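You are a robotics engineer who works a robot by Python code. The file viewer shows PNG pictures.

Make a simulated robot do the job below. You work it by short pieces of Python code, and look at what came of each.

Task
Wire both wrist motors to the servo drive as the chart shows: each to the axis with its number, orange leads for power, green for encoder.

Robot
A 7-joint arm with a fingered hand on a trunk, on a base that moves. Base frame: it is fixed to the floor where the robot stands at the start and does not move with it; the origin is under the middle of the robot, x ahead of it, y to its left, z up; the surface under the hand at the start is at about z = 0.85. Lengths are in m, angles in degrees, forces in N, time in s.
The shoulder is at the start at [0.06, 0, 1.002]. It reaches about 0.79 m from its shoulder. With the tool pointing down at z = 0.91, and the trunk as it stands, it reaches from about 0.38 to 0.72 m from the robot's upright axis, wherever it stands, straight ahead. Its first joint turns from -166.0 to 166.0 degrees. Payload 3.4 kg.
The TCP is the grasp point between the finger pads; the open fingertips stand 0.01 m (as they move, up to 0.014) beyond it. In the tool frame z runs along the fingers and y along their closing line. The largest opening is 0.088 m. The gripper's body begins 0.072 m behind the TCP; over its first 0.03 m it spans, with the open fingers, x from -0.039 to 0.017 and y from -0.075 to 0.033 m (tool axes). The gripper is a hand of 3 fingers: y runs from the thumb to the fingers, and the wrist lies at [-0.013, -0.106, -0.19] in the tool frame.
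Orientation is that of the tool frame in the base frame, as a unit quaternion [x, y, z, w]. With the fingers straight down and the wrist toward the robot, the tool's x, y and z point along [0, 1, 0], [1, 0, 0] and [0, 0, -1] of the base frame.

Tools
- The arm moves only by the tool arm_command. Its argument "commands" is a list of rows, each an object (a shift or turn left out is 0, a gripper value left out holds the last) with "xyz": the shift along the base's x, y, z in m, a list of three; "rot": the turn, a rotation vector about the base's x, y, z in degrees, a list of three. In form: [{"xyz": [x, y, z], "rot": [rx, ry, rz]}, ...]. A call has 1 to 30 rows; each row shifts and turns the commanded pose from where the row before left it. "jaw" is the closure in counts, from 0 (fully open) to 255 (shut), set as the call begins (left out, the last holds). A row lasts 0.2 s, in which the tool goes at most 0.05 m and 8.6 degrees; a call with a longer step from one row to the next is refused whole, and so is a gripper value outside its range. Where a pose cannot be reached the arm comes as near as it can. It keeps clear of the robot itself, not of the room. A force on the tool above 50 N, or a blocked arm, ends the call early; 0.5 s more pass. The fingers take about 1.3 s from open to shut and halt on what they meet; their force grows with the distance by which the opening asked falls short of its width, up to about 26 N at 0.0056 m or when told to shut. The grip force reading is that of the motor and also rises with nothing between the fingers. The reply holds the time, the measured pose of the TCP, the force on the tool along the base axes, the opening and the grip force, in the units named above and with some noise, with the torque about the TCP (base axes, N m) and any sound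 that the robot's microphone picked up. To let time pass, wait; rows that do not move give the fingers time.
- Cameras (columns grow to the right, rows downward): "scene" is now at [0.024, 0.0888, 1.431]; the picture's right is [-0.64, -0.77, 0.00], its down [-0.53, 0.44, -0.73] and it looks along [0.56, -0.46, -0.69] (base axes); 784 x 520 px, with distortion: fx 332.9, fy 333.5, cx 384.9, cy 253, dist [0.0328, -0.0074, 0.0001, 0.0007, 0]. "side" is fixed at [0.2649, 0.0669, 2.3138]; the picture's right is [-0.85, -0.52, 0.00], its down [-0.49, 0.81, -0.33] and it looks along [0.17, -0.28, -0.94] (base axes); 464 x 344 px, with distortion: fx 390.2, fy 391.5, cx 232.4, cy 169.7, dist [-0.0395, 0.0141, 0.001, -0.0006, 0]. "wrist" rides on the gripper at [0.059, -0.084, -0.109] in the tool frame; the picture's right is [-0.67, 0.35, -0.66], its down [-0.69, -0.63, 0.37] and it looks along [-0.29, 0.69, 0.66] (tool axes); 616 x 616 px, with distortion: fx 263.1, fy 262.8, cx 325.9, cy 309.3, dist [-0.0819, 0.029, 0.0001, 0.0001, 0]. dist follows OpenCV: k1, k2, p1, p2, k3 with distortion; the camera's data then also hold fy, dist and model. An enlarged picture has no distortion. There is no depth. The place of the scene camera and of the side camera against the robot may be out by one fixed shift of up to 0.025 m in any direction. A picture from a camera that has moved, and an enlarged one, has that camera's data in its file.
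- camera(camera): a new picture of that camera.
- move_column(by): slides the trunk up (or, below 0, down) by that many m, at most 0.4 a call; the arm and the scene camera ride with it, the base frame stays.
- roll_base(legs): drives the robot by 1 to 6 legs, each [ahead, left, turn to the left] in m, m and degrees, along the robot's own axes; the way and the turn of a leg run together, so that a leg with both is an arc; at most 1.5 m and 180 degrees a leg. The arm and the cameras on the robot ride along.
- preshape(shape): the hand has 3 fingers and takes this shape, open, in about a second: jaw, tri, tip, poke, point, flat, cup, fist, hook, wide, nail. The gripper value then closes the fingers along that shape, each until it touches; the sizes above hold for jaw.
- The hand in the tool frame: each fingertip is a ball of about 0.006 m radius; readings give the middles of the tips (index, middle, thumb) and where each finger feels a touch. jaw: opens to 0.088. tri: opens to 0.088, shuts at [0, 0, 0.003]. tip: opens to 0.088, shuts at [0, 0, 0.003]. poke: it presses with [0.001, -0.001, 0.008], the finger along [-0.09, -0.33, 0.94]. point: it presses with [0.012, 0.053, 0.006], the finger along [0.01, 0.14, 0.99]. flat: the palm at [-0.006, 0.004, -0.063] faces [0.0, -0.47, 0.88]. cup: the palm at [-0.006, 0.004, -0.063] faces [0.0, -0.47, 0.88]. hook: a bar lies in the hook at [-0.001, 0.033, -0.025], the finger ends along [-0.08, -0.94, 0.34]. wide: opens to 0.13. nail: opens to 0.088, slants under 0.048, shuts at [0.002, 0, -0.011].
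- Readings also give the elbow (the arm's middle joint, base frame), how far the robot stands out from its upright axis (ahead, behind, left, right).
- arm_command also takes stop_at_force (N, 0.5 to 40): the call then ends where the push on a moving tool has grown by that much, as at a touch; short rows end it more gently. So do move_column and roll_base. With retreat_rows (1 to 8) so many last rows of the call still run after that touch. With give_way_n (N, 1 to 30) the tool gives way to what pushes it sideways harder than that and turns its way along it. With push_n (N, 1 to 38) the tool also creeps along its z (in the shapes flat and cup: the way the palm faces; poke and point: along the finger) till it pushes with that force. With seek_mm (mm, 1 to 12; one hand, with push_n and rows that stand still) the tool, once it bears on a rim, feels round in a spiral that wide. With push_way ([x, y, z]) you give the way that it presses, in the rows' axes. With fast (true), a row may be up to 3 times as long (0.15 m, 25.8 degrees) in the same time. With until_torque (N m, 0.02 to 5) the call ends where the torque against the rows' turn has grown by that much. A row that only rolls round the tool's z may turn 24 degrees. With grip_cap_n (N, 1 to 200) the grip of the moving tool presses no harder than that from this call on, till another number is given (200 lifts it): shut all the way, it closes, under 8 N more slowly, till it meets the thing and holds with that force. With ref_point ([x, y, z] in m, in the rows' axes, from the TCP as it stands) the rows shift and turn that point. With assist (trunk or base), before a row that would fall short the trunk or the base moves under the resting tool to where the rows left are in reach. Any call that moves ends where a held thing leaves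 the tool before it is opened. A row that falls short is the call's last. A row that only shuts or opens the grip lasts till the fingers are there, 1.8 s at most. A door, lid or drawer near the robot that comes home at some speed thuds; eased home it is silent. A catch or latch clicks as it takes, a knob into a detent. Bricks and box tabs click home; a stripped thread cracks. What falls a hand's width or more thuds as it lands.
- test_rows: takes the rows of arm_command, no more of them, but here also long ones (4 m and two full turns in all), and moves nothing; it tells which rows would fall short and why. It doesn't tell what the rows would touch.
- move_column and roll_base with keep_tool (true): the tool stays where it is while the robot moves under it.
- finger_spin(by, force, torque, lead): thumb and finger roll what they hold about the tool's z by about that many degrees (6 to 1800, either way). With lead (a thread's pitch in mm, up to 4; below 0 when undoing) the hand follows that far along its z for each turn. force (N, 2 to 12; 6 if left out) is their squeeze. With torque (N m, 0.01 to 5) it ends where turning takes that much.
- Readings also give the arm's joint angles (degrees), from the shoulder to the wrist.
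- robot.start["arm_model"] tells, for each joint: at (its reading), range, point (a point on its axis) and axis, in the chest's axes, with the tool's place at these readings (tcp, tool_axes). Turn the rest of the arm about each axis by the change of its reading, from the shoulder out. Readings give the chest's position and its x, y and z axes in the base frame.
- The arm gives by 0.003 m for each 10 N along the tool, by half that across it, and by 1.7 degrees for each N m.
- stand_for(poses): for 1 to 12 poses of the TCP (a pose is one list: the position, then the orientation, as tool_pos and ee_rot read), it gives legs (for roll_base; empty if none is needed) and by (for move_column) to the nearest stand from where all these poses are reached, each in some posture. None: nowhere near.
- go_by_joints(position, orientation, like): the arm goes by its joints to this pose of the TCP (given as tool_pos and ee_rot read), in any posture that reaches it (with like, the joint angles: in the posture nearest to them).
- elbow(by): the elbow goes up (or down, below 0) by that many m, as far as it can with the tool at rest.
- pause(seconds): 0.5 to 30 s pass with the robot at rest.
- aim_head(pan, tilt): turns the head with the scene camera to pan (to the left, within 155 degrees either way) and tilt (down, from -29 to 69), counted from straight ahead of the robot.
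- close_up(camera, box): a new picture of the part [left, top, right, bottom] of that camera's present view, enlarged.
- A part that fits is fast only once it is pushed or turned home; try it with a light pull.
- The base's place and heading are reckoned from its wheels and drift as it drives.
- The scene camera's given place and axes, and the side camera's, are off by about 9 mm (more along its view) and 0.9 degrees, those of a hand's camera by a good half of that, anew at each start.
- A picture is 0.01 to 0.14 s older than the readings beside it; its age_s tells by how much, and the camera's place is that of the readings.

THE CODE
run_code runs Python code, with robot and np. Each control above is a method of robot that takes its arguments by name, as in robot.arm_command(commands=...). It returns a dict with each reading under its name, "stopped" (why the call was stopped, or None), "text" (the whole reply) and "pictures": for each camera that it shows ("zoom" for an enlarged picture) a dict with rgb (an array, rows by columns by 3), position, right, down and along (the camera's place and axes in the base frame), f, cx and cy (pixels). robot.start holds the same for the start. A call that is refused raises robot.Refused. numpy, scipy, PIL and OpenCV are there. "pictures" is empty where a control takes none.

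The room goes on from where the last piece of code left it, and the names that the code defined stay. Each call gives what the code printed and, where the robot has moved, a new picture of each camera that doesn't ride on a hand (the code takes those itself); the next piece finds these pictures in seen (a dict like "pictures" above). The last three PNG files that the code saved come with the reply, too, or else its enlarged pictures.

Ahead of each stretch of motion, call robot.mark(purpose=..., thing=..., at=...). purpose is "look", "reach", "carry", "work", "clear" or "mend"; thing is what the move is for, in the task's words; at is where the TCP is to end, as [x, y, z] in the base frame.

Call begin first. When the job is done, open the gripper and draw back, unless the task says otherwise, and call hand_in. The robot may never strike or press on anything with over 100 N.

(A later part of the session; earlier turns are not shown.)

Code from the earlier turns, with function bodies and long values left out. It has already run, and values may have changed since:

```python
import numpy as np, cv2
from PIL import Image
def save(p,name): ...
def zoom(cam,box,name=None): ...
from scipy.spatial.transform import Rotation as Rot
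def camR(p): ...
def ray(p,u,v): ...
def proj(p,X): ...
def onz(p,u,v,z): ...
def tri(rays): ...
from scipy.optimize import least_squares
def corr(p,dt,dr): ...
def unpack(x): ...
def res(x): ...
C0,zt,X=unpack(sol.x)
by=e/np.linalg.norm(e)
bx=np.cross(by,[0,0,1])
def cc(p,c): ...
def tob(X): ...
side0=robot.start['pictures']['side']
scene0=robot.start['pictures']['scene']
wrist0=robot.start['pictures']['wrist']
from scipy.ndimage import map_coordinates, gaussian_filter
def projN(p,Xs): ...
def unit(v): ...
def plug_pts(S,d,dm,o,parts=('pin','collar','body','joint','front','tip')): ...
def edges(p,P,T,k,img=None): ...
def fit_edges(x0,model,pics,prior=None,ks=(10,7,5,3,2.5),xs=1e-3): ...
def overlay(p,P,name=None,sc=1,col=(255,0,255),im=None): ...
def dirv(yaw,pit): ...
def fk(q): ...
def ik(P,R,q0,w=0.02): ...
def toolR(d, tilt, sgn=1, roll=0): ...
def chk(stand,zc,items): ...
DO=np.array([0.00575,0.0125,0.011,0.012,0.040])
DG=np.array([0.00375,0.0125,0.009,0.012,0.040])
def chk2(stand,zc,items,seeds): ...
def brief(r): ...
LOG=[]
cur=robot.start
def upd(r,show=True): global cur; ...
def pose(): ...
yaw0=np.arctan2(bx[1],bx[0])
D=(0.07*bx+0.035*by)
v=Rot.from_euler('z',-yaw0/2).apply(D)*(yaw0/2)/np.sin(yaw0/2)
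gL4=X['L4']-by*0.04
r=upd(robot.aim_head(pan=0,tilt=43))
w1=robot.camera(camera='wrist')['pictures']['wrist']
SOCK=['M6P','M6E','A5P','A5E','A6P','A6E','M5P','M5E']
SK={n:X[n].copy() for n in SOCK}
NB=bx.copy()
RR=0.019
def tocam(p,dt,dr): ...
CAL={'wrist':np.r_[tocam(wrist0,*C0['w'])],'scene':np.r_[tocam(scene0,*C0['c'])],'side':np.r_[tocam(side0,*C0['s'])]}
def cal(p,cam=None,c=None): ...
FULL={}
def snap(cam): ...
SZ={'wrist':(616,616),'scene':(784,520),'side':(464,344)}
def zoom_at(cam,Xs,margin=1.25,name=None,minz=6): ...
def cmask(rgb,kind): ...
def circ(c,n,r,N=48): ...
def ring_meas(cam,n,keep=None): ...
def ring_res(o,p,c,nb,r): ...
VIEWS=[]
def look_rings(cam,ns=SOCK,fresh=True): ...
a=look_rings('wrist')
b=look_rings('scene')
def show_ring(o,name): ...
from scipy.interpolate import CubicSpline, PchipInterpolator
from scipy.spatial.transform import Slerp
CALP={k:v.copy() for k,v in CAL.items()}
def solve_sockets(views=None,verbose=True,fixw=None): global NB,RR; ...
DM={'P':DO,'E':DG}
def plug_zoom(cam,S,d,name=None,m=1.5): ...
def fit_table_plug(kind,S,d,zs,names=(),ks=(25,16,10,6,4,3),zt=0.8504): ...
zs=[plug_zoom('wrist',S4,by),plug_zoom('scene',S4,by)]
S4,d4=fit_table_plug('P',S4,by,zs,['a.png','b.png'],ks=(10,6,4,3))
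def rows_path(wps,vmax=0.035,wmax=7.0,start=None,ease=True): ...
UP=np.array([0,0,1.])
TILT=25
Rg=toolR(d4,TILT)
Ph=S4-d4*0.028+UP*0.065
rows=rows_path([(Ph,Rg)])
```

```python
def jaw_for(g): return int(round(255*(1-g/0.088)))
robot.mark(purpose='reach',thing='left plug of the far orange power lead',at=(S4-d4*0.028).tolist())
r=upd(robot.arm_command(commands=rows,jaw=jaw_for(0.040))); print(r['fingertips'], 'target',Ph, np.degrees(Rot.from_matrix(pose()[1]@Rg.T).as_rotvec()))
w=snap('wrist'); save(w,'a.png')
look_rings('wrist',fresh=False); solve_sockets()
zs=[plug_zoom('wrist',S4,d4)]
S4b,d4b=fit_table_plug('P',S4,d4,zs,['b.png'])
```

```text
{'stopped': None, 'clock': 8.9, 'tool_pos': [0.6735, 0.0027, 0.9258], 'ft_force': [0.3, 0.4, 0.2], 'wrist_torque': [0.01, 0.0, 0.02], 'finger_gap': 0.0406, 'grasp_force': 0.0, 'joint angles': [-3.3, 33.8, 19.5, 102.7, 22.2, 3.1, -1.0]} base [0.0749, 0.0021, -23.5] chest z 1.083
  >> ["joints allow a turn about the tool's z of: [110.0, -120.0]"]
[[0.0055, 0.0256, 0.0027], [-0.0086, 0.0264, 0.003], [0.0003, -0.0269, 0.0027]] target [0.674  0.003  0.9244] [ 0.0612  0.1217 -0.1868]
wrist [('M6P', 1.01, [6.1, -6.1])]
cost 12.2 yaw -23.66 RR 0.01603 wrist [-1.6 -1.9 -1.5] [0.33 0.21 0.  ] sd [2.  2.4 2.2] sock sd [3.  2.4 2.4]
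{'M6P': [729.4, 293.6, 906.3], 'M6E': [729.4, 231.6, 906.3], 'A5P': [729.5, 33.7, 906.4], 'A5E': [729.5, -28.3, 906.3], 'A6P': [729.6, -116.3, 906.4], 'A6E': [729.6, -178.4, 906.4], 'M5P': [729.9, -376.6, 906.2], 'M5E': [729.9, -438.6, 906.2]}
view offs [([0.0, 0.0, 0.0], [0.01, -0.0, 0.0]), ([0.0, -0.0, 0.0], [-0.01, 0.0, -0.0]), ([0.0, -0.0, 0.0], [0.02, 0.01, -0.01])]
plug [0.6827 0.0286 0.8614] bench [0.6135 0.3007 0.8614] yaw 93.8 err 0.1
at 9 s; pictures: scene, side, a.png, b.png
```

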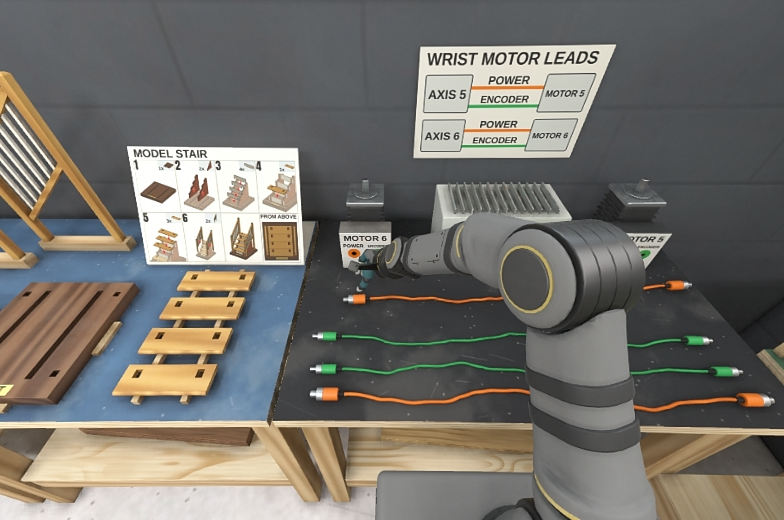

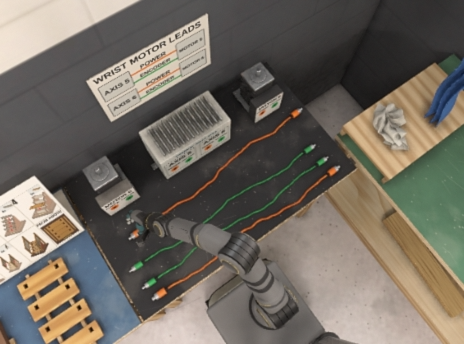

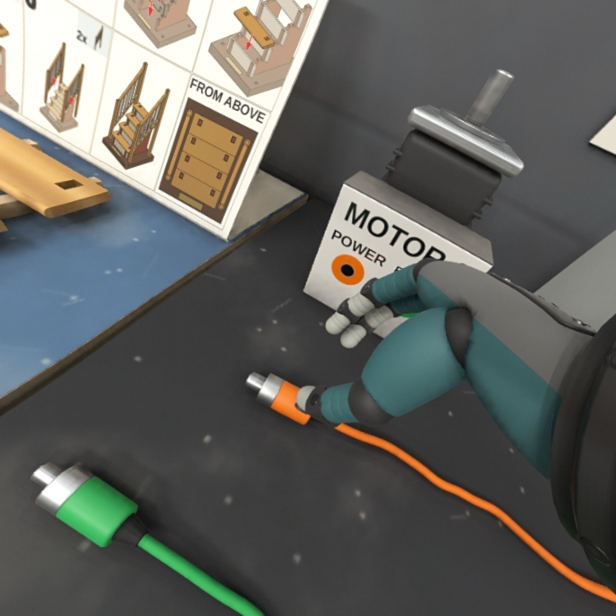

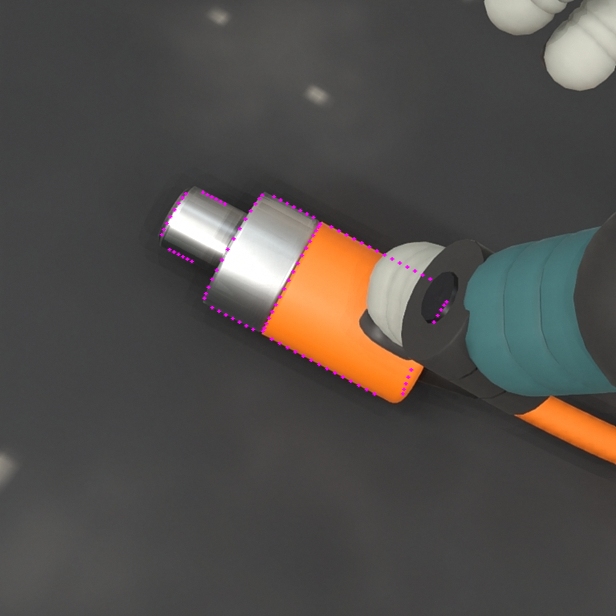

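```python
def tips():
    P,R=pose(); return P+np.array(cur['fingertips'])@R.T
def sph(c,r,o,N=24):
    w=unit(c-o); u=unit(np.cross(w,UP)); v=np.cross(w,u); a=np.linspace(0,2*np.pi,N,endpoint=False)[:,None]
    return c+r*(np.cos(a)*u+np.sin(a)*v),-np.sin(a)*u+np.cos(a)*v
zt_=zoom_at('wrist',tips(),1.6); p=cal(zt_)
overlay(p,np.vstack([sph(t,0.006,p['position'])[0] for t in tips()]),'a.png')
snap('scene'); zt2=zoom_at('scene',np.vstack([tips(),S4b]),1.6); p=cal(zt2)
overlay(p,np.vstack([sph(t,0.006,p['position'])[0] for t in tips()]+[plug_pts(S4b,d4b,DO,p['position'])[0]]),'b.png')
S3=X['L3']-by*0.0125; S3[2]=0.8594
zs=[plug_zoom('wrist',S3,by)]
S3,d3=fit_table_plug('E',S3,by,zs,['c.png'],zt=0.852)
```

```text
plug [0.6132 0.1227 0.8599] bench [0.5121 0.3588 0.8599] yaw 90.0 err 0.06
at 9 s; pictures: a.png, b.png, c.png
```

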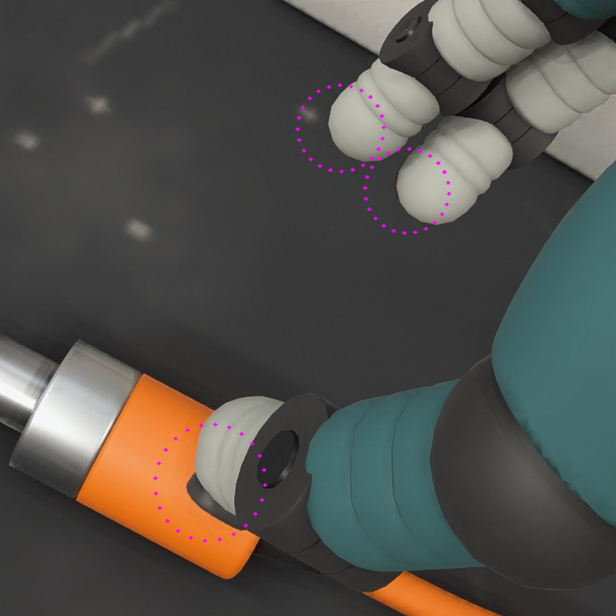

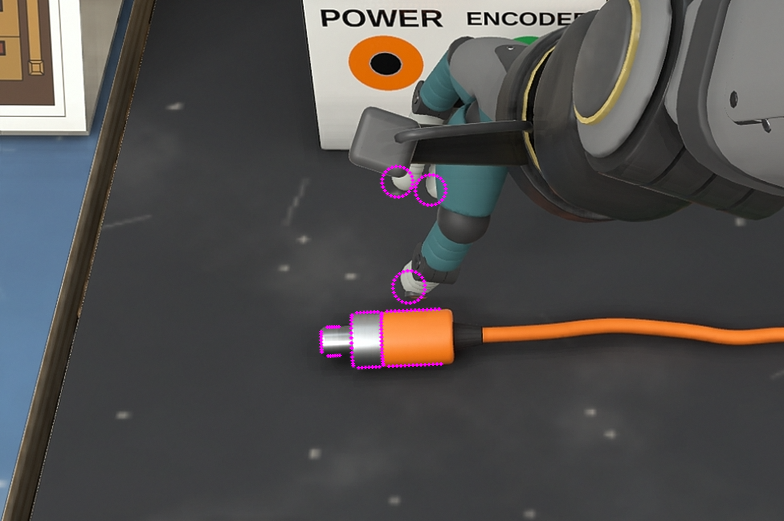

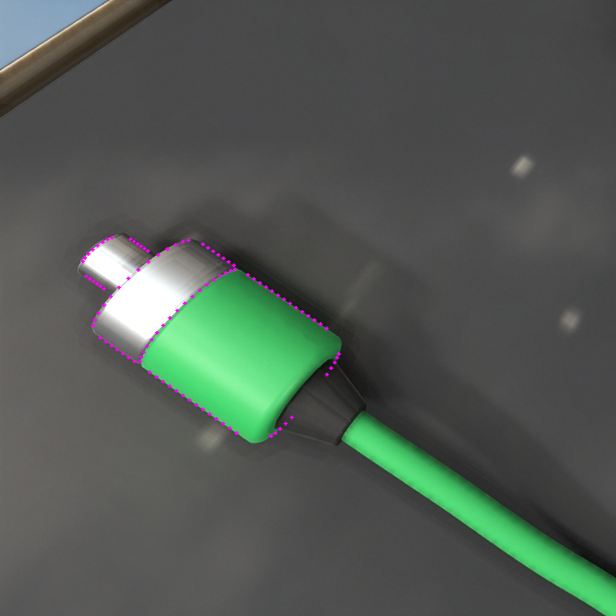

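```python
TIPOBS=[(zt_,tips()[0],(367,123),1.5e-3),(zt_,tips()[1],(436,186),1.5e-3),(zt_,tips()[2],(243,452),2.5e-3)]
def solve_sockets(views=None,verbose=True,fixw=None):
    global NB,RR
    views=VIEWS if views is None else views; nv=len(views)
    y0=np.arctan2(NB[1],NB[0]); l0=np.array([SK[n]@np.cross([0,0,1.],NB) for n in SOCK]); a0=np.array([SK[n]@NB for n in SOCK]); z0=np.array([SK[n][2] for n in SOCK])
    def un(x):
        nb=dirv(x[0],0); lb=np.cross([0,0,1.],nb)
        S={n:nb*x[2+i]+lb*x[10+i]+[0,0,x[18+i]] for i,n in enumerate(SOCK)}
        return nb,x[1],S,{'wrist':x[26:32],'scene':x[32:38],'side':x[38:44]},x[44:].reshape(-1,6)
    x0=np.r_[y0,RR,a0,l0,z0,CAL['wrist'],CAL['scene'],CAL['side'],np.ravel([v.get('dv',np.zeros(6)) for v in views])]
    def rr(x):
        nb,r,S,C,V=un(x); out=[(x[2:10]-x[2:10].mean())/0.0005,(x[18:26]-x[18:26].mean())/0.0005,(x[2:26]-x0[2:26])/0.05,
            [(x[10+i]-x[11+i]-(x[10]-x[11]))/0.0002 for i in (2,4,6)],[(x[k+i]-x[k+1+i])/0.0001 for i in (0,2,4,6) for k in (2,18)],
            (C['wrist']-CALP['wrist'])/(np.r_[[0.003]*3,[0.005]*3] if fixw is None else fixw),(C['scene']-CALP['scene'])/np.r_[[0.01]*3,[0.01]*3],(C['side']-CALP['side'])/np.r_[[0.01]*3,[0.01]*3],(V/np.r_[[0.0004]*3,[0.0015]*3]).ravel()]
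        for z,T,uv,sg in TIPOBS:
            p=cal(z,c=C['wrist']); out.append((proj(p,T)-uv)/p['f']*np.linalg.norm(T-p['position'])/sg)
        for v,dv in zip(views,V):
            for o in v['obs']: out.append(ring_res(o,cal(o['p'],c=C[v['cam']]+dv),S[o['n']],nb,r)/0.8)
        return np.concatenate(out)
    s=least_squares(rr,x0,x_scale=1e-3,loss='soft_l1',max_nfev=25); nb,r,S,C,V=un(s.x)
    NB=nb; RR=r; CAL.update({k:C[k].copy() for k in C}); SK.update(S)
    for v,dv in zip(views,V): v['dv']=dv
    if verbose:
        cov=np.linalg.pinv(s.jac.T@s.jac); sd=np.sqrt(np.diag(cov))
        print('cost',round(s.cost,1),'yaw',np.degrees(s.x[0]).round(2),'RR',round(r,5),'wrist',(C['wrist'][:3]*1000).round(1),np.degrees(C['wrist'][3:]).round(2),'sd',(sd[26:29]*1000).round(1),'sock sd',(sd[[2,10,18]]*1000).round(1))
        print({n:(tob(S[n])*1000).round(1).tolist() for n in SOCK}); print('view offs',[((dv[:3]*1000).round(1).tolist(),np.degrees(dv[3:]).round(2).tolist()) for dv in V[-3:]])
solve_sockets()
S4,d4=fit_table_plug('P',S4b,d4b,[plug_zoom('wrist',S4b,d4b)])
S3,d3=fit_table_plug('E',S3,d3,zs)
Rg=toolR(d4,TILT); Pg=S4-d4*0.028+UP*0.0035
r=upd(robot.arm_command(commands=rows_path([(Pg,Rg)],vmax=0.02))); print('target',Pg,np.degrees(Rot.from_matrix(pose()[1]@Rg.T).as_rotvec()))
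w=snap('wrist'); save(w,'a.png')
look_rings('wrist',fresh=False); solve_sockets()
S4b,d4b=fit_table_plug('P',S4,d4,[plug_zoom('wrist',S4,d4)],['b.png'])
P,R=pose(); print('tips rel. plug (along, across, up)',[( (t-S4b)@np.array([d4b,np.cross(d4b,UP),UP]).T*1000).round(1) for t in tips()])
snap('scene'); zoom_at('scene',np.vstack([tips(),S4b]),1.6,'c.png');
```

```text
cost 13.6 yaw -23.64 RR 0.01597 wrist [-5.  -1.2 -4.1] [ 0.35  0.2  -0.  ] sd [1.1 1.1 2.5] sock sd [2.7 2.3 2.4]
{'M6P': [725.0, 295.9, 907.2], 'M6E': [725.1, 234.2, 907.2], 'A5P': [725.3, 37.1, 907.3], 'A5E': [725.3, -24.7, 907.2], 'A6P': [725.4, -112.4, 907.3], 'A6E': [725.5, -174.2, 907.3], 'M5P': [725.8, -371.6, 907.1], 'M5E': [725.9, -433.3, 907.1]}
view offs [([-0.0, 0.0, 0.0], [0.01, -0.0, 0.0]), ([-0.0, -0.0, 0.0], [-0.01, 0.0, -0.0]), ([0.0, 0.1, 0.0], [0.01, 0.02, -0.0])]
plug [0.6805 0.0324 0.8618] bench [0.61   0.3032 0.8618] yaw 93.8 err 0.11
plug [0.6109 0.1264 0.8603] bench [0.5086 0.3613 0.8603] yaw 90.0 err 0.07
{'stopped': None, 'clock': 10.3, 'tool_pos': [0.6703, 0.0047, 0.8638], 'ft_force': [-0.1, -0.4, 1.3], 'wrist_torque': [-0.04, -0.01, -0.02], 'finger_gap': 0.0406, 'grasp_force': 0.0, 'joint angles': [0.9, 43.8, 24.8, 102.5, 18.7, -5.4, -3.6]} base [0.0749, 0.0021, -23.5] chest z 1.083
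  >> ['touch: [-, [-0.0122, 0.025, 0.0095], -]', "joints allow a turn about the tool's z of: [110.0, -120.0]"]
target [0.6709 0.0061 0.8653] [0.1346 0.0824 0.2566]
wrist [('M6P', 1.01, [-1.8, -10.1]), ('M6E', 0.67, [-2.2, -10.5])]
cost 20.1 yaw -23.63 RR 0.01599 wrist [-5.1 -1.2 -5.3] [0.41 0.24 0.03] sd [1.1 1.1 2.5] sock sd [2.6 2.2 2.2]
{'M6P': [724.7, 296.4, 908.1], 'M6E': [724.8, 234.7, 908.1], 'A5P': [725.0, 37.4, 908.1], 'A5E': [725.0, -24.3, 908.1], 'A6P': [725.2, -112.1, 908.1], 'A6E': [725.2, -173.9, 908.1], 'M5P': [725.5, -371.4, 907.9], 'M5E': [725.6, -433.1, 907.9]}
view offs [([-0.0, -0.0, 0.0], [-0.01, 0.0, -0.0]), ([-0.1, -0.1, 0.0], [0.04, -0.02, -0.01]), ([0.1, 0.4, -0.1], [-0.0, 0.04, 0.02])]
plug [0.6804 0.0333 0.8635] bench [0.6096 0.304  0.8635] yaw 93.8 err 0.12
tips rel. plug (along, across, up) [array([-24.1,  25.8,   0.1]), array([-36.7,  26.6,  -6.2]), array([-29. , -26.7,  -2. ])]
at 10 s; pictures: scene, side, a.png, b.png, c.png
```

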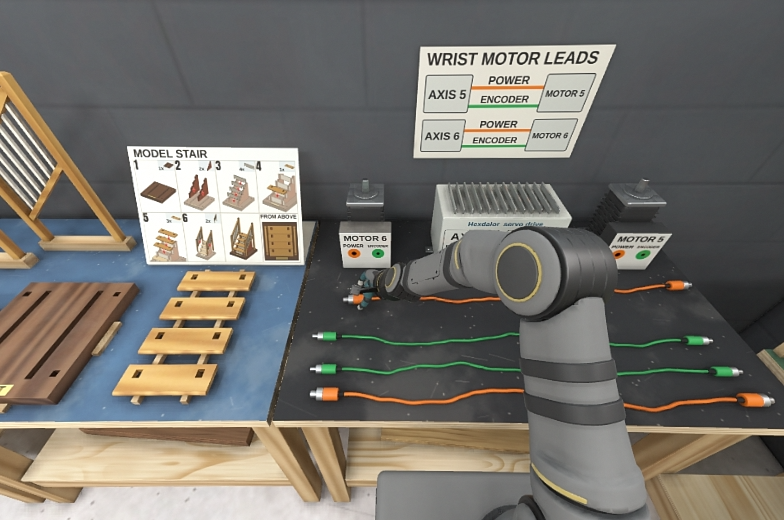

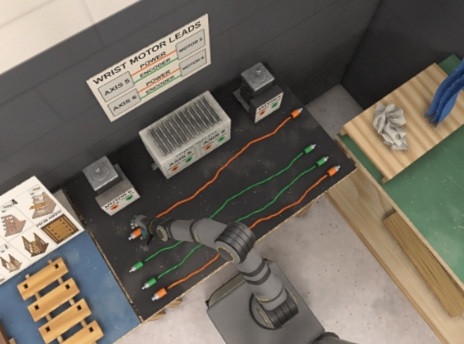

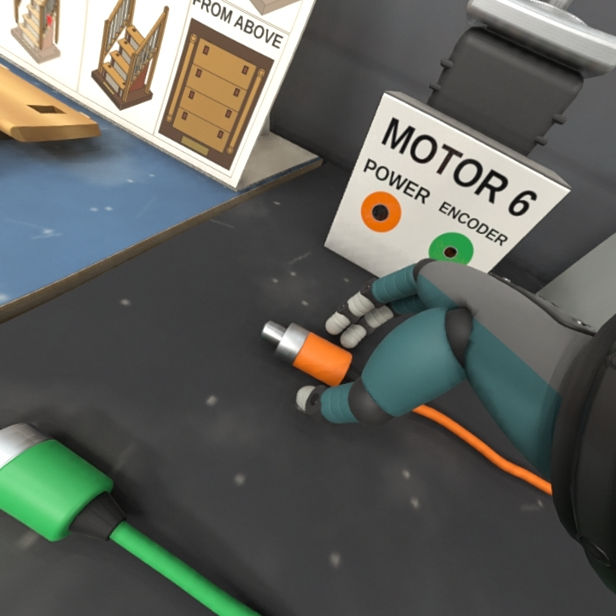

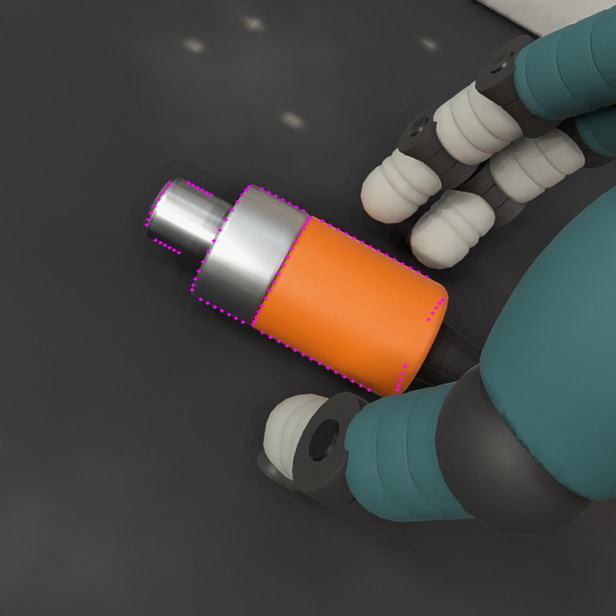

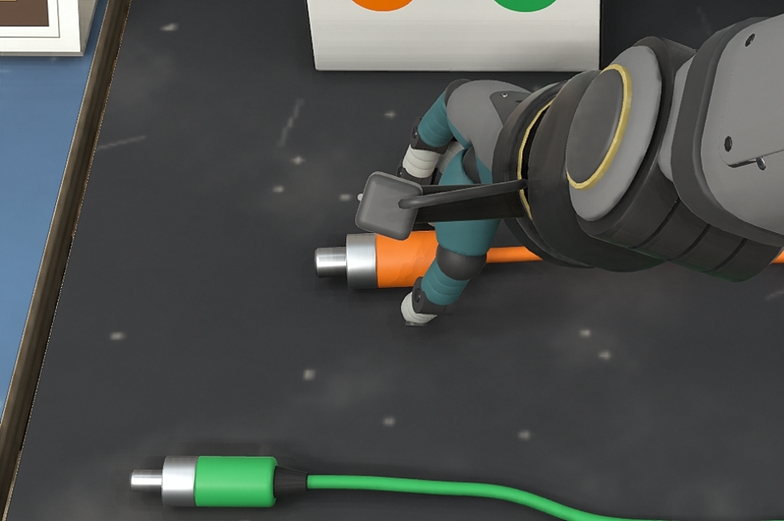

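```python
ZT=0.850
def camcoords(z,Xw): p=cal(z); return camR(p).T@(Xw-p['position'])
zp=plug_zoom('wrist',S4b,d4b); HOBS=[(zp,camcoords(zp,S4b),ZT+0.011,0.0006)]
import inspect
robot.mark(purpose='reach',thing='left plug of the far orange power lead',at=(S4b-d4b*0.026).tolist())
r=upd(robot.arm_command(commands=[{'xyz':(d4b*0.0025+UP*0.0012).tolist()},{},{},{}],jaw=255)); print(r['fingertips'])
w=snap('wrist'); save(w,'a.png')
zh=plug_zoom('wrist',S4b,d4b,'b.png')
```

```text
{'stopped': None, 'clock': 11.7, 'tool_pos': [0.672, 0.007, 0.8655], 'ft_force': [0.4, -0.3, 0.8], 'wrist_torque': [0.0, 0.03, -0.01], 'finger_gap': 0.018, 'grasp_force': 9.4, 'joint angles': [0.1, 43.6, 24.3, 102.3, 19.1, -5.2, -3.4]} base [0.0749, 0.0021, -23.5] chest z 1.083
  >> ['mean force: [0.01, -0.19, 0.27]', 'touch: [-, [-0.0089, 0.0085, 0.0029], [-0.0003, -0.0143, 0.0031]]', "joints allow a turn about the tool's z of: [110.0, -120.0]"]
[[0.0041, 0.0123, 0.0041], [-0.0089, 0.0125, 0.004], [-0.0007, -0.0199, 0.0025]]
at 12 s; pictures: scene, side, a.png, b.png
```

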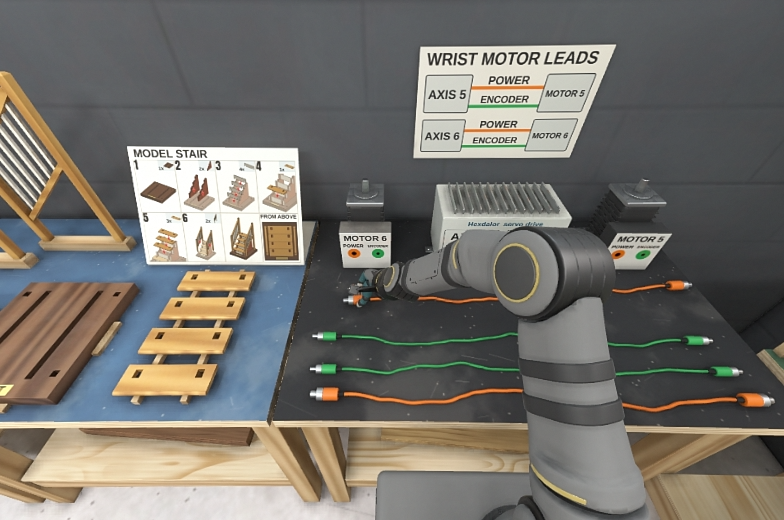

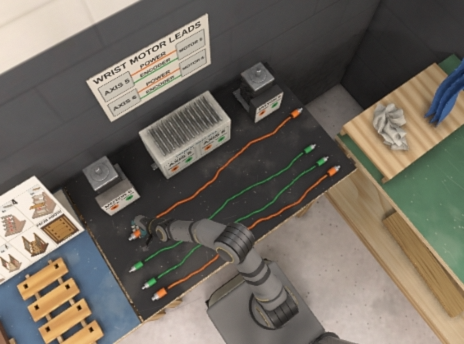

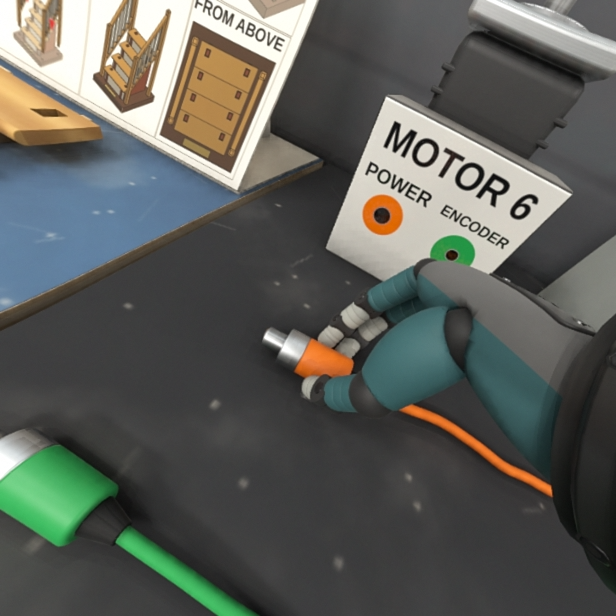

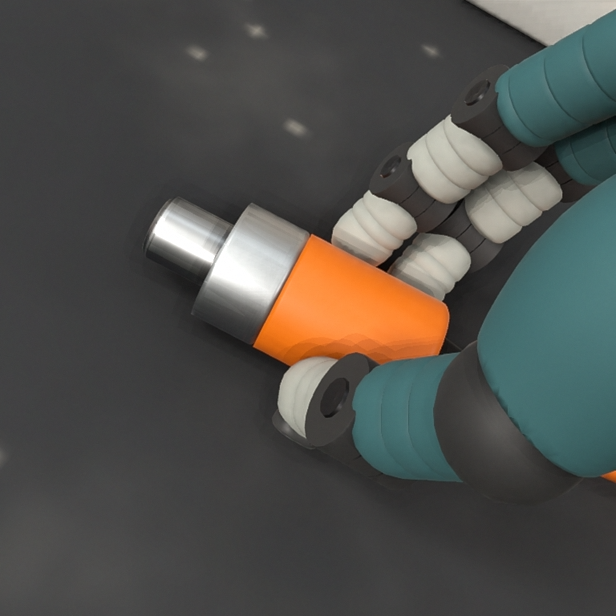

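```python
def solve_sockets(views=None,verbose=True,fixw=None):
    global NB,RR
    views=VIEWS if views is None else views; nv=len(views)
    y0=np.arctan2(NB[1],NB[0]); l0=np.array([SK[n]@np.cross([0,0,1.],NB) for n in SOCK]); a0=np.array([SK[n]@NB for n in SOCK]); z0=np.array([SK[n][2] for n in SOCK])
    def un(x):
        nb=dirv(x[0],0); lb=np.cross([0,0,1.],nb)
        S={n:nb*x[2+i]+lb*x[10+i]+[0,0,x[18+i]] for i,n in enumerate(SOCK)}
        return nb,x[1],S,{'wrist':x[26:32],'scene':x[32:38],'side':x[38:44]},x[44:].reshape(-1,6)
    x0=np.r_[y0,RR,a0,l0,z0,CAL['wrist'],CAL['scene'],CAL['side'],np.ravel([v.get('dv',np.zeros(6)) for v in views])]
    def rr(x):
        nb,r,S,C,V=un(x); out=[(x[2:10]-x[2:10].mean())/0.0005,(x[18:26]-x[18:26].mean())/0.0005,(x[2:26]-x0[2:26])/0.05,
            [(x[10+i]-x[11+i]-(x[10]-x[11]))/0.0002 for i in (2,4,6)],[(x[k+i]-x[k+1+i])/0.0001 for i in (0,2,4,6) for k in (2,18)],
            (C['wrist']-CALP['wrist'])/(np.r_[[0.003]*3,[0.005]*3] if fixw is None else fixw),(C['scene']-CALP['scene'])/np.r_[[0.01]*3,[0.01]*3],(C['side']-CALP['side'])/np.r_[[0.01]*3,[0.01]*3],(V/np.r_[[0.0004]*3,[0.0015]*3]).ravel()]
        for z,T,uv,sg in TIPOBS:
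            p=cal(z,c=C['wrist']); out.append((proj(p,T)-uv)/p['f']*np.linalg.norm(T-p['position'])/sg)
        for z,xc,zz,sg in HOBS:
            p=cal(z,c=C['wrist']); out.append([((p['position']+camR(p)@xc)[2]-zz)/sg])
        for v,dv in zip(views,V):
            for o in v['obs']: out.append(ring_res(o,cal(o['p'],c=C[v['cam']]+dv),S[o['n']],nb,r)/0.8)
        return np.concatenate(out)
    s=least_squares(rr,x0,x_scale=1e-3,loss='soft_l1',max_nfev=25); nb,r,S,C,V=un(s.x)
    NB=nb; RR=r; CAL.update({k:C[k].copy() for k in C}); SK.update(S)
    for v,dv in zip(views,V): v['dv']=dv
    if verbose:
        cov=np.linalg.pinv(s.jac.T@s.jac); sd=np.sqrt(np.diag(cov))
        print('cost',round(s.cost,1),'yaw',np.degrees(s.x[0]).round(2),'RR',round(r,5),'wrist',(C['wrist'][:3]*1000).round(1),np.degrees(C['wrist'][3:]).round(2),'sd',(sd[26:29]*1000).round(1),'sock sd',(sd[[2,10,18]]*1000).round(1))
        print({n:(tob(S[n])*1000).round(1).tolist() for n in SOCK}); print('view offs',[((dv[:3]*1000).round(1).tolist(),np.degrees(dv[3:]).round(2).tolist()) for dv in V[-3:]])
solve_sockets()
def fit_free_plug(kind,S,d,zs,names=(),ks=(22,14,9,6,4,3),parts=('collar','body','joint','front')):
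    dm=DM[kind]; ps=[cal(z) for z in zs]
    mod=lambda x,p: plug_pts(x[:3],dirv(x[3],x[4]),dm,p['position'],parts)
    x=np.r_[S,np.arctan2(d[1],d[0]),np.arcsin(d[2])]; xi=x.copy()
    x,e=fit_edges(x,mod,ps,prior=lambda x:(x-xi)/np.array([.01,.01,.01,.2,.2]),ks=ks)
    for p,nm in zip(ps,names): overlay(p,plug_pts(x[:3],dirv(x[3],x[4]),dm,p['position'],('pin','tip','front','collar','body','joint','rear'))[0],nm)
    P,R=pose(); S,d=x[:3],dirv(x[3],x[4])
    print('plug bench',tob(S).round(4),'yaw',np.degrees(x[3]-yaw0).round(1),'pitch',np.degrees(x[4]).round(1),'err',round(e,2),'in tool',(R.T@(S-P)*1000).round(1),(R.T@d).round(3))
    return S,d
def tips_rel(S,d):
    e=unit(np.cross(d,UP)); print('tips rel. plug (along, across, up)',[((t-S)@np.array([d,e,np.cross(e,d)]).T*1000).round(1).tolist() for t in tips()])
Sh,dh=fit_free_plug('P',S4b-bx*0.003-UP*0.002,d4b,[zh],['a.png']); tips_rel(Sh,dh)
snap('scene'); zs_=plug_zoom('scene',Sh,dh); p=cal(zs_); overlay(p,plug_pts(Sh,dh,DO,p['position'])[0],'b.png')
r=robot.camera(camera='wrist'); print(r.keys())
```

```text
cost 21.0 yaw -23.55 RR 0.01602 wrist [-4.9 -0.5 -2.6] [ 0.45  0.21 -0.01] sd [1.1 1.  1.2] sock sd [1.7 2.  1. ]
{'M6P': [726.6, 296.1, 905.5], 'M6E': [726.8, 234.3, 905.6], 'A5P': [727.3, 36.6, 905.5], 'A5E': [727.4, -25.2, 905.5], 'A6P': [727.6, -113.1, 905.5], 'A6E': [727.8, -175.1, 905.5], 'M5P': [728.4, -372.9, 905.3], 'M5E': [728.6, -434.7, 905.3]}
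view offs [([0.0, -0.0, 0.0], [-0.01, -0.0, -0.0]), ([-0.1, -0.0, 0.0], [0.03, -0.01, -0.01]), ([0.2, 0.5, -0.0], [-0.01, 0.05, 0.02])]
plug bench [0.6085 0.3028 0.8612] yaw 94.8 pitch 0.2 err 0.13 in tool [22.1 -2.1 15.1] [ 0.907 -0.014  0.421]
tips rel. plug (along, across, up) [[-21.2, 14.1, 2.4], [-33.0, 14.1, -3.0], [-25.8, -18.2, 1.9]]
dict_keys(['stopped', 'text', 'taken', 'pictures'])
at 12 s; pictures: a.png, b.png
```

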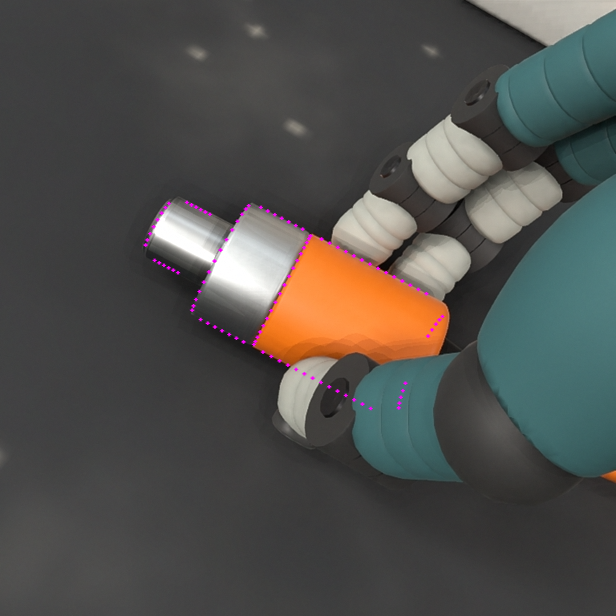

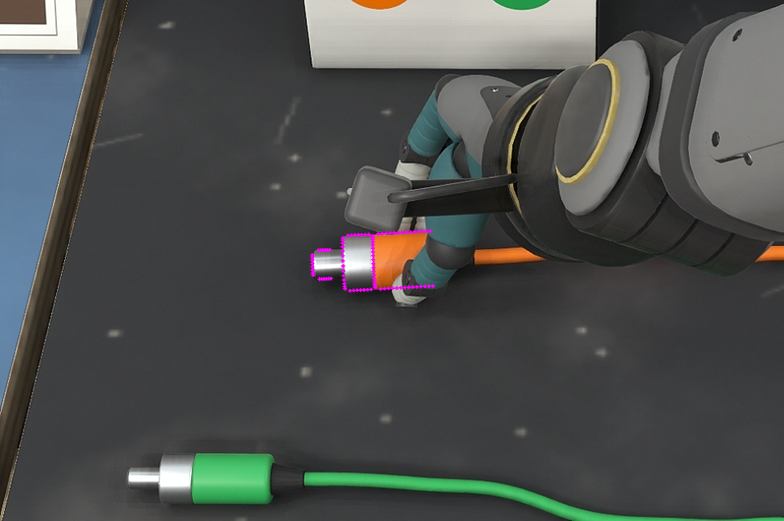

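```python
robot.mark(purpose='carry',thing='orange power plug to the POWER socket of motor 6',at=(SK['M6P']-NB*0.027).tolist())
def held_from(S,d): P,R=pose(); return R.T@(S-P),R.T@d
def held_now(h): P,R=pose(); return P+R@h[0],R@h[1]
H=held_from(Sh,dh)
r=upd(robot.arm_command(commands=[{'xyz':[0,0,0.007]},{'xyz':[0,0,0.009]},{'xyz':[0,0,0.009]}])); print(r['fingertips'])
snap('wrist'); Sh,dh=held_now(H); Sh,dh=fit_free_plug('P',Sh,dh,[plug_zoom('wrist',Sh,dh)],['a.png']); tips_rel(Sh,dh); H=held_from(Sh,dh)
look_rings('wrist',fresh=False);
```

```text
{'stopped': None, 'clock': 12.9, 'tool_pos': [0.6714, 0.0062, 0.8905], 'ft_force': [0.2, -0.1, -0.3], 'wrist_torque': [0.0, -0.03, 0.0], 'finger_gap': 0.0136, 'grasp_force': 26.1, 'joint angles': [-1.1, 39.1, 22.7, 103.1, 20.6, -2.0, -2.5]} base [0.0749, 0.0021, -23.5] chest z 1.083
  >> ['touch: [[0.0032, 0.0085, 0.0035], [-0.0096, 0.0091, 0.0018], [-0.0003, -0.0114, 0.0026]]', "joints allow a turn about the tool's z of: [110.0, -120.0]"]
[[0.0035, 0.0124, 0.0025], [-0.0107, 0.0125, 0.0031], [-0.0002, -0.0157, 0.0023]]
plug bench [0.6124 0.3017 0.8839] yaw 93.0 pitch -3.4 err 0.16 in tool [20.8  2.  17. ] [0.879 0.018 0.477]
tips rel. plug (along, across, up) [[-21.9, 10.8, 4.5], [-34.1, 11.1, -2.8], [-25.8, -17.3, 3.0]]
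wrist [('M6P', 1.0, [7.9, -9.7])]
at 13 s; pictures: scene, side, a.png
```

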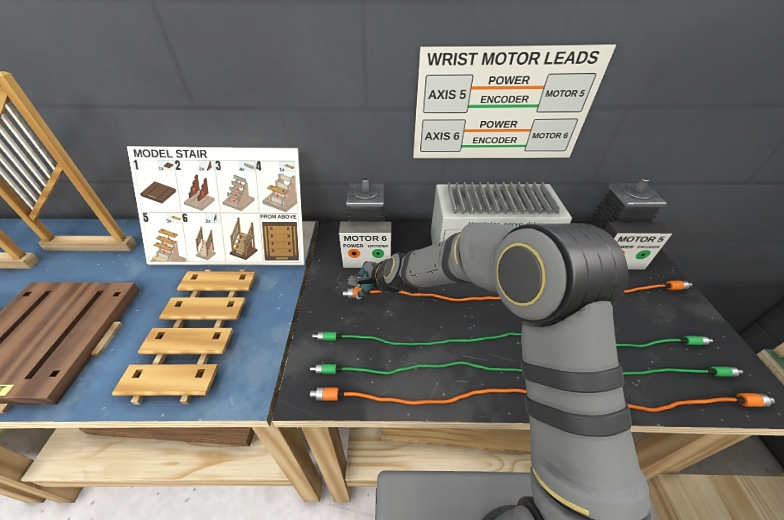

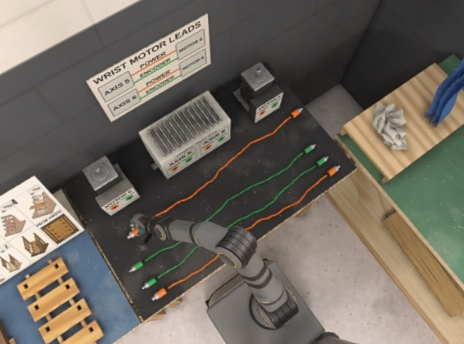

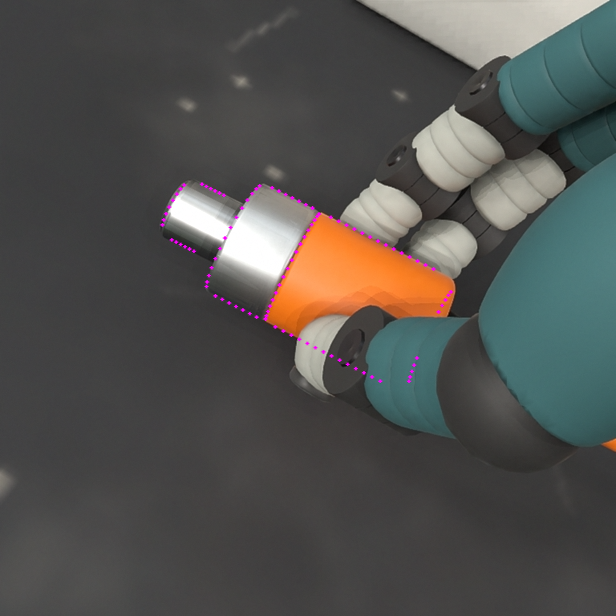

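```python
def align(R,hd,dt):
    a=R@hd; c=np.cross(a,dt); s=np.linalg.norm(c)
    return R if s<1e-9 else Rot.from_rotvec(c/s*np.arctan2(s,a@dt)).as_matrix()@R
def tool_for(H,St,dt,roll=0,R0=None):
    sg=1 if H[1][0]>0 else -1
    R=align(toolR(dt,np.degrees(np.arcsin(H[1][2])),sg,roll) if R0 is None else R0,H[1],dt); return St-R@H[0],R
def jcheck(P,R,q0=None):
    Rc=np.array(cur['chest axes']).T; c=np.array(cur['chest position'])
    q,e=ik(Rc.T@(P-c),Rc.T@R,np.array(cur['joint angles']) if q0 is None else np.array(q0,float),w=0.02); return q.round(0),round(e,1)
for roll in (15,25,32):
    print(roll,jcheck(*tool_for(H,SK['M6P'],NB,roll),q0=[0,40,0,90,-30,30,90]))
ROLL=25
Pt,Rt=tool_for(H,SK['M6P']-NB*0.035,NB,ROLL)
P,R=pose(); Rm=Slerp([0,1],Rot.from_matrix([R,Rt]))(0.55).as_matrix(); Pm=(P+Pt)/2+UP*0.02-NB*0.005
rows=rows_path([(Pm,Rm),(Pt,Rt)]); print(len(rows))
Pe,Re=tool_for(H,SK['M6P']+NB*0.006,NB,ROLL)
t=robot.test_rows(commands=rows+[{'xyz':(Pe-Pt).tolist()}]); print(t)
```

```text
15 (array([-34.,  70.,  -0.,  34., -35.,  72., 146.]), np.float64(0.0))
25 (array([-31.,  61.,  -0.,  49., -28.,  59., 148.]), np.float64(0.0))
32 (array([-29.,  57.,  -0.,  56., -23.,  52., 147.]), np.float64(0.0))
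14
{'stopped': None, 'text': 'every row is in reach\nfingertips at the last pose, as now bent (base frame): [[0.766, -0.025, 0.905], [0.756, -0.017, 0.899], [0.772, 0.0, 0.915]]', 'every row is in reach': '', 'fingertips at the last pose, as now bent (base frame)': [[0.766, -0.025, 0.905], [0.756, -0.017, 0.899], [0.772, 0.0, 0.915]], 'pictures': {}}
at 13 s; pictures: scene, side
```

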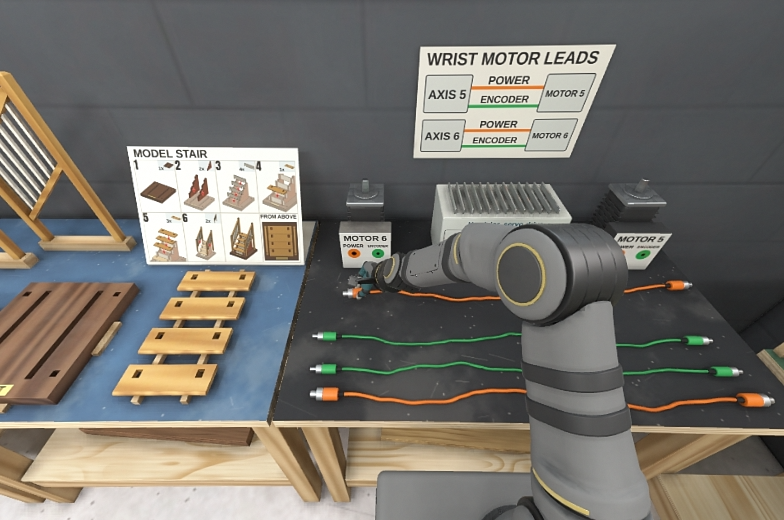

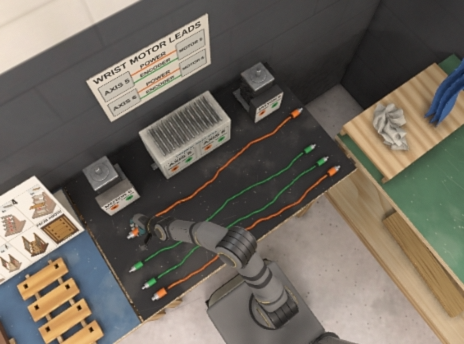

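```python
r=upd(robot.arm_command(commands=rows)); print(r['fingertips'])
w=snap('wrist'); save(w,'a.png')
look_rings('wrist',fresh=False); solve_sockets()
Sh,dh=held_now(H); Sh,dh=fit_free_plug('P',Sh,dh,[plug_zoom('wrist',Sh,dh)],['b.png']); tips_rel(Sh,dh); H=held_from(Sh,dh)
snap('scene'); zs_=zoom_at('scene',[Sh-dh*0.05,SK['M6P'],SK['M6E']]); p=cal(zs_); overlay(p,np.vstack([plug_pts(Sh,dh,DO,p['position'])[0],circ(SK['M6P'],NB,RR)[0]]),'c.png');
```

```text
{'stopped': None, 'clock': 16.2, 'tool_pos': [0.729, 0.0037, 0.9114], 'ft_force': [-0.2, -0.7, -1.2], 'wrist_torque': [-0.01, -0.02, 0.0], 'finger_gap': 0.0131, 'grasp_force': 26.3, 'joint angles': [-66.6, 74.6, -70.6, 64.8, 47.6, 59.1, 117.7]} base [0.0749, 0.0021, -23.5] chest z 1.083
  >> ['touch: [[0.0026, 0.0079, 0.0046], [-0.0098, 0.0091, 0.0025], [-0.001, -0.012, 0.0017]]', "joints allow a turn about the tool's z of: [70.0, -360.0]"]
[[0.0038, 0.0107, 0.0029], [-0.0097, 0.0129, 0.0036], [-0.0009, -0.0148, 0.0016]]
wrist [('M6P', 0.98, [12.4, 3.3]), ('M6E', 1.0, [14.8, -3.1]), ('A5P', 1.04, [13.9, -9.0]), ('A5E', 1.04, [13.8, -10.4]), ('A6P', 1.0, [13.6, -10.8]), ('A6E', 0.72, [13.4, -12.2])]
cost 31.1 yaw -23.59 RR 0.01598 wrist [-6.  -0.4 -3.5] [0.44 0.25 0.04] sd [0.5 0.5 0.8] sock sd [0.8 1.5 0.9]
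{'M6P': [725.4, 296.5, 906.6], 'M6E': [725.5, 234.9, 906.6], 'A5P': [725.9, 37.7, 906.5], 'A5E': [726.0, -24.0, 906.5], 'A6P': [726.1, -111.6, 906.6], 'A6E': [726.2, -173.4, 906.6], 'M5P': [726.6, -370.7, 906.3], 'M5E': [726.8, -432.4, 906.3]}
view offs [([0.5, 0.1, -0.1], [0.02, 0.1, 0.01]), ([-0.3, 0.3, -0.8], [-0.03, -0.04, -0.01]), ([-0.3, 0.1, 0.9], [-0.04, -0.04, 0.04])]
plug bench [0.6899 0.3017 0.9053] yaw 4.2 pitch -4.2 err 0.15 in tool [17.3 -1.7 18.2] [ 0.829 -0.017  0.559]
tips rel. plug (along, across, up) [[-20.0, 13.1, -0.4], [-30.8, 11.6, -8.6], [-24.2, -10.8, 8.9]]
at 16 s; pictures: scene, side, a.png, b.png, c.png
```

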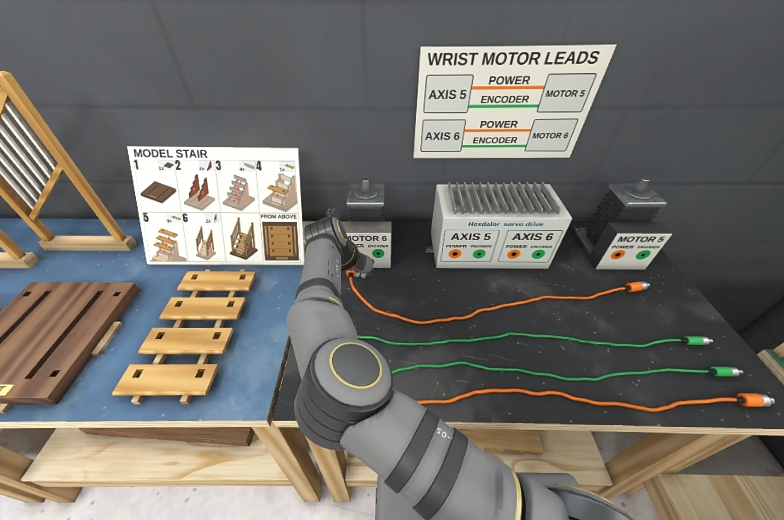

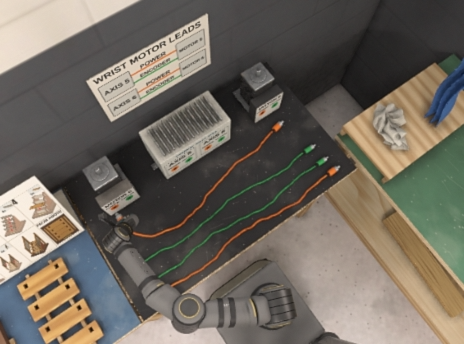

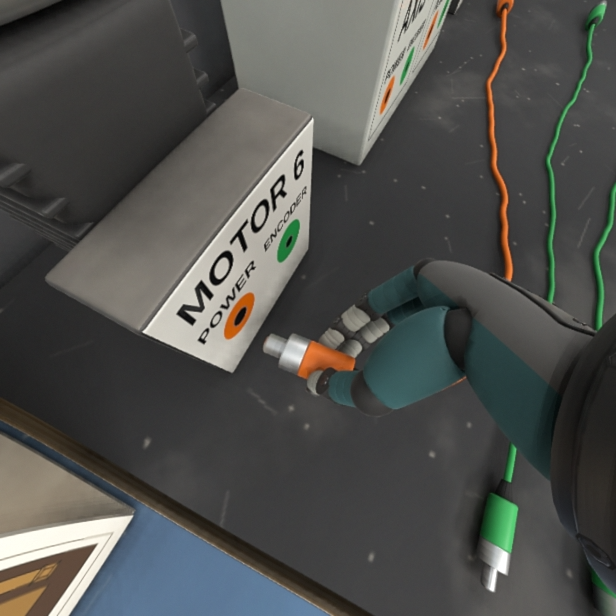

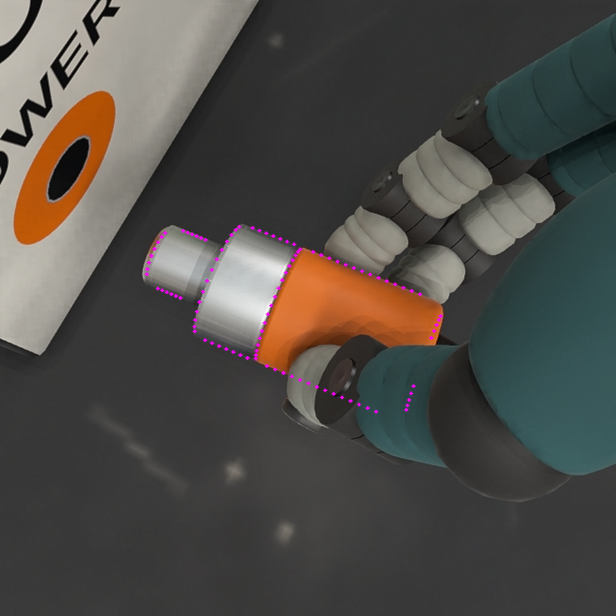

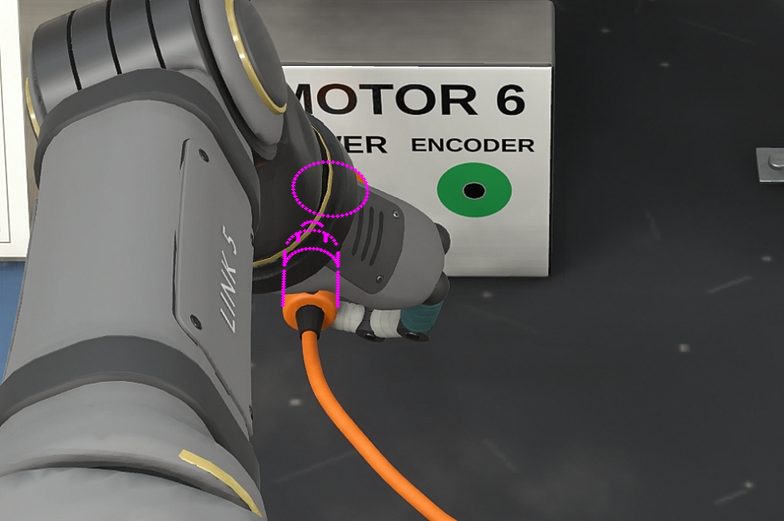

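```python
def sock_here(n,o=None):
    o=o or ring_meas('wrist',n)
    if o is None: print('ring not seen'); return None
    p=cal(o['p']); s=least_squares(lambda c:ring_res(o,p,c,NB,0.016),SK[n],x_scale=1e-3,loss='soft_l1')
    print('socket here - map',(tob(s.x-SK[n])*1000).round(1),'cov',round(o['cov'],2),'rms',s.fun.std().round(2)); return s.x
def report(n,c,S,d):
    LB=np.cross(UP,NB); F=np.array([NB,LB,UP]); print('pin tip - hole (ahead,left,up) mm',(F@(S+d*0.0125-c)*1000).round(1),'yaw',np.degrees(np.arcsin(d@LB)).round(1),'pitch',np.degrees(np.arcsin(d[2])).round(1))
c=sock_here('M6P'); report('M6P',c,Sh,dh)
Pt,Rt=tool_for(H,c-NB*0.0175,NB,R0=pose()[1])
rows=rows_path([(Pt,Rt)],vmax=0.012,wmax=3)
r=upd(robot.arm_command(commands=rows)); print(r['fingertips'])
w=snap('wrist')
Sh,dh=held_now(H); Sh,dh=fit_free_plug('P',Sh,dh,[plug_zoom('wrist',Sh+dh*0.012,dh)],['b.png']); tips_rel(Sh,dh); H=held_from(Sh,dh)
c=sock_here('M6P'); report('M6P',c,Sh,dh); c2=sock_here('M6E')
```

```text
socket here - map [-0.2 -0.1  0.7] cov 0.98 rms 0.11
pin tip - hole (ahead,left,up) mm [-22.9   6.2  -2.9] yaw 4.1 pitch -4.2
{'stopped': None, 'clock': 17.4, 'tool_pos': [0.7422, -0.0069, 0.9097], 'ft_force': [0.6, -0.1, 0.2], 'wrist_torque': [0.01, -0.01, 0.02], 'finger_gap': 0.0131, 'grasp_force': 26.8, 'joint angles': [-65.2, 77.4, -72.1, 61.6, 47.5, 57.9, 124.4]} base [0.0749, 0.0021, -23.5] chest z 1.083
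  >> ['touch: [[0.0029, 0.0076, 0.0037], [-0.0103, 0.0082, 0.0023], [-0.0016, -0.0118, 0.0009]]', "joints allow a turn about the tool's z of: [70.0, -360.0]"]
[[0.0038, 0.0107, 0.0029], [-0.0097, 0.0129, 0.0036], [-0.0009, -0.0148, 0.0016]]
plug bench [0.7117 0.293  0.8943] yaw 1.5 pitch 6.0 err 0.28 in tool [16.3  5.2 28.4] [ 0.87  -0.083  0.487]
tips rel. plug (along, across, up) [[-23.8, 10.0, 13.2], [-35.3, 8.1, 6.1], [-26.4, -14.0, 22.9]]
socket here - map [ 1.1 -1.5 -0.9] cov 0.76 rms 0.2
pin tip - hole (ahead,left,up) mm [ -2.4  -1.7 -10.1] yaw 1.4 pitch 6.0
socket here - map [ 0.9 -1.5 -0.6] cov 1.02 rms 0.11
at 17 s; pictures: scene, side, b.png
```

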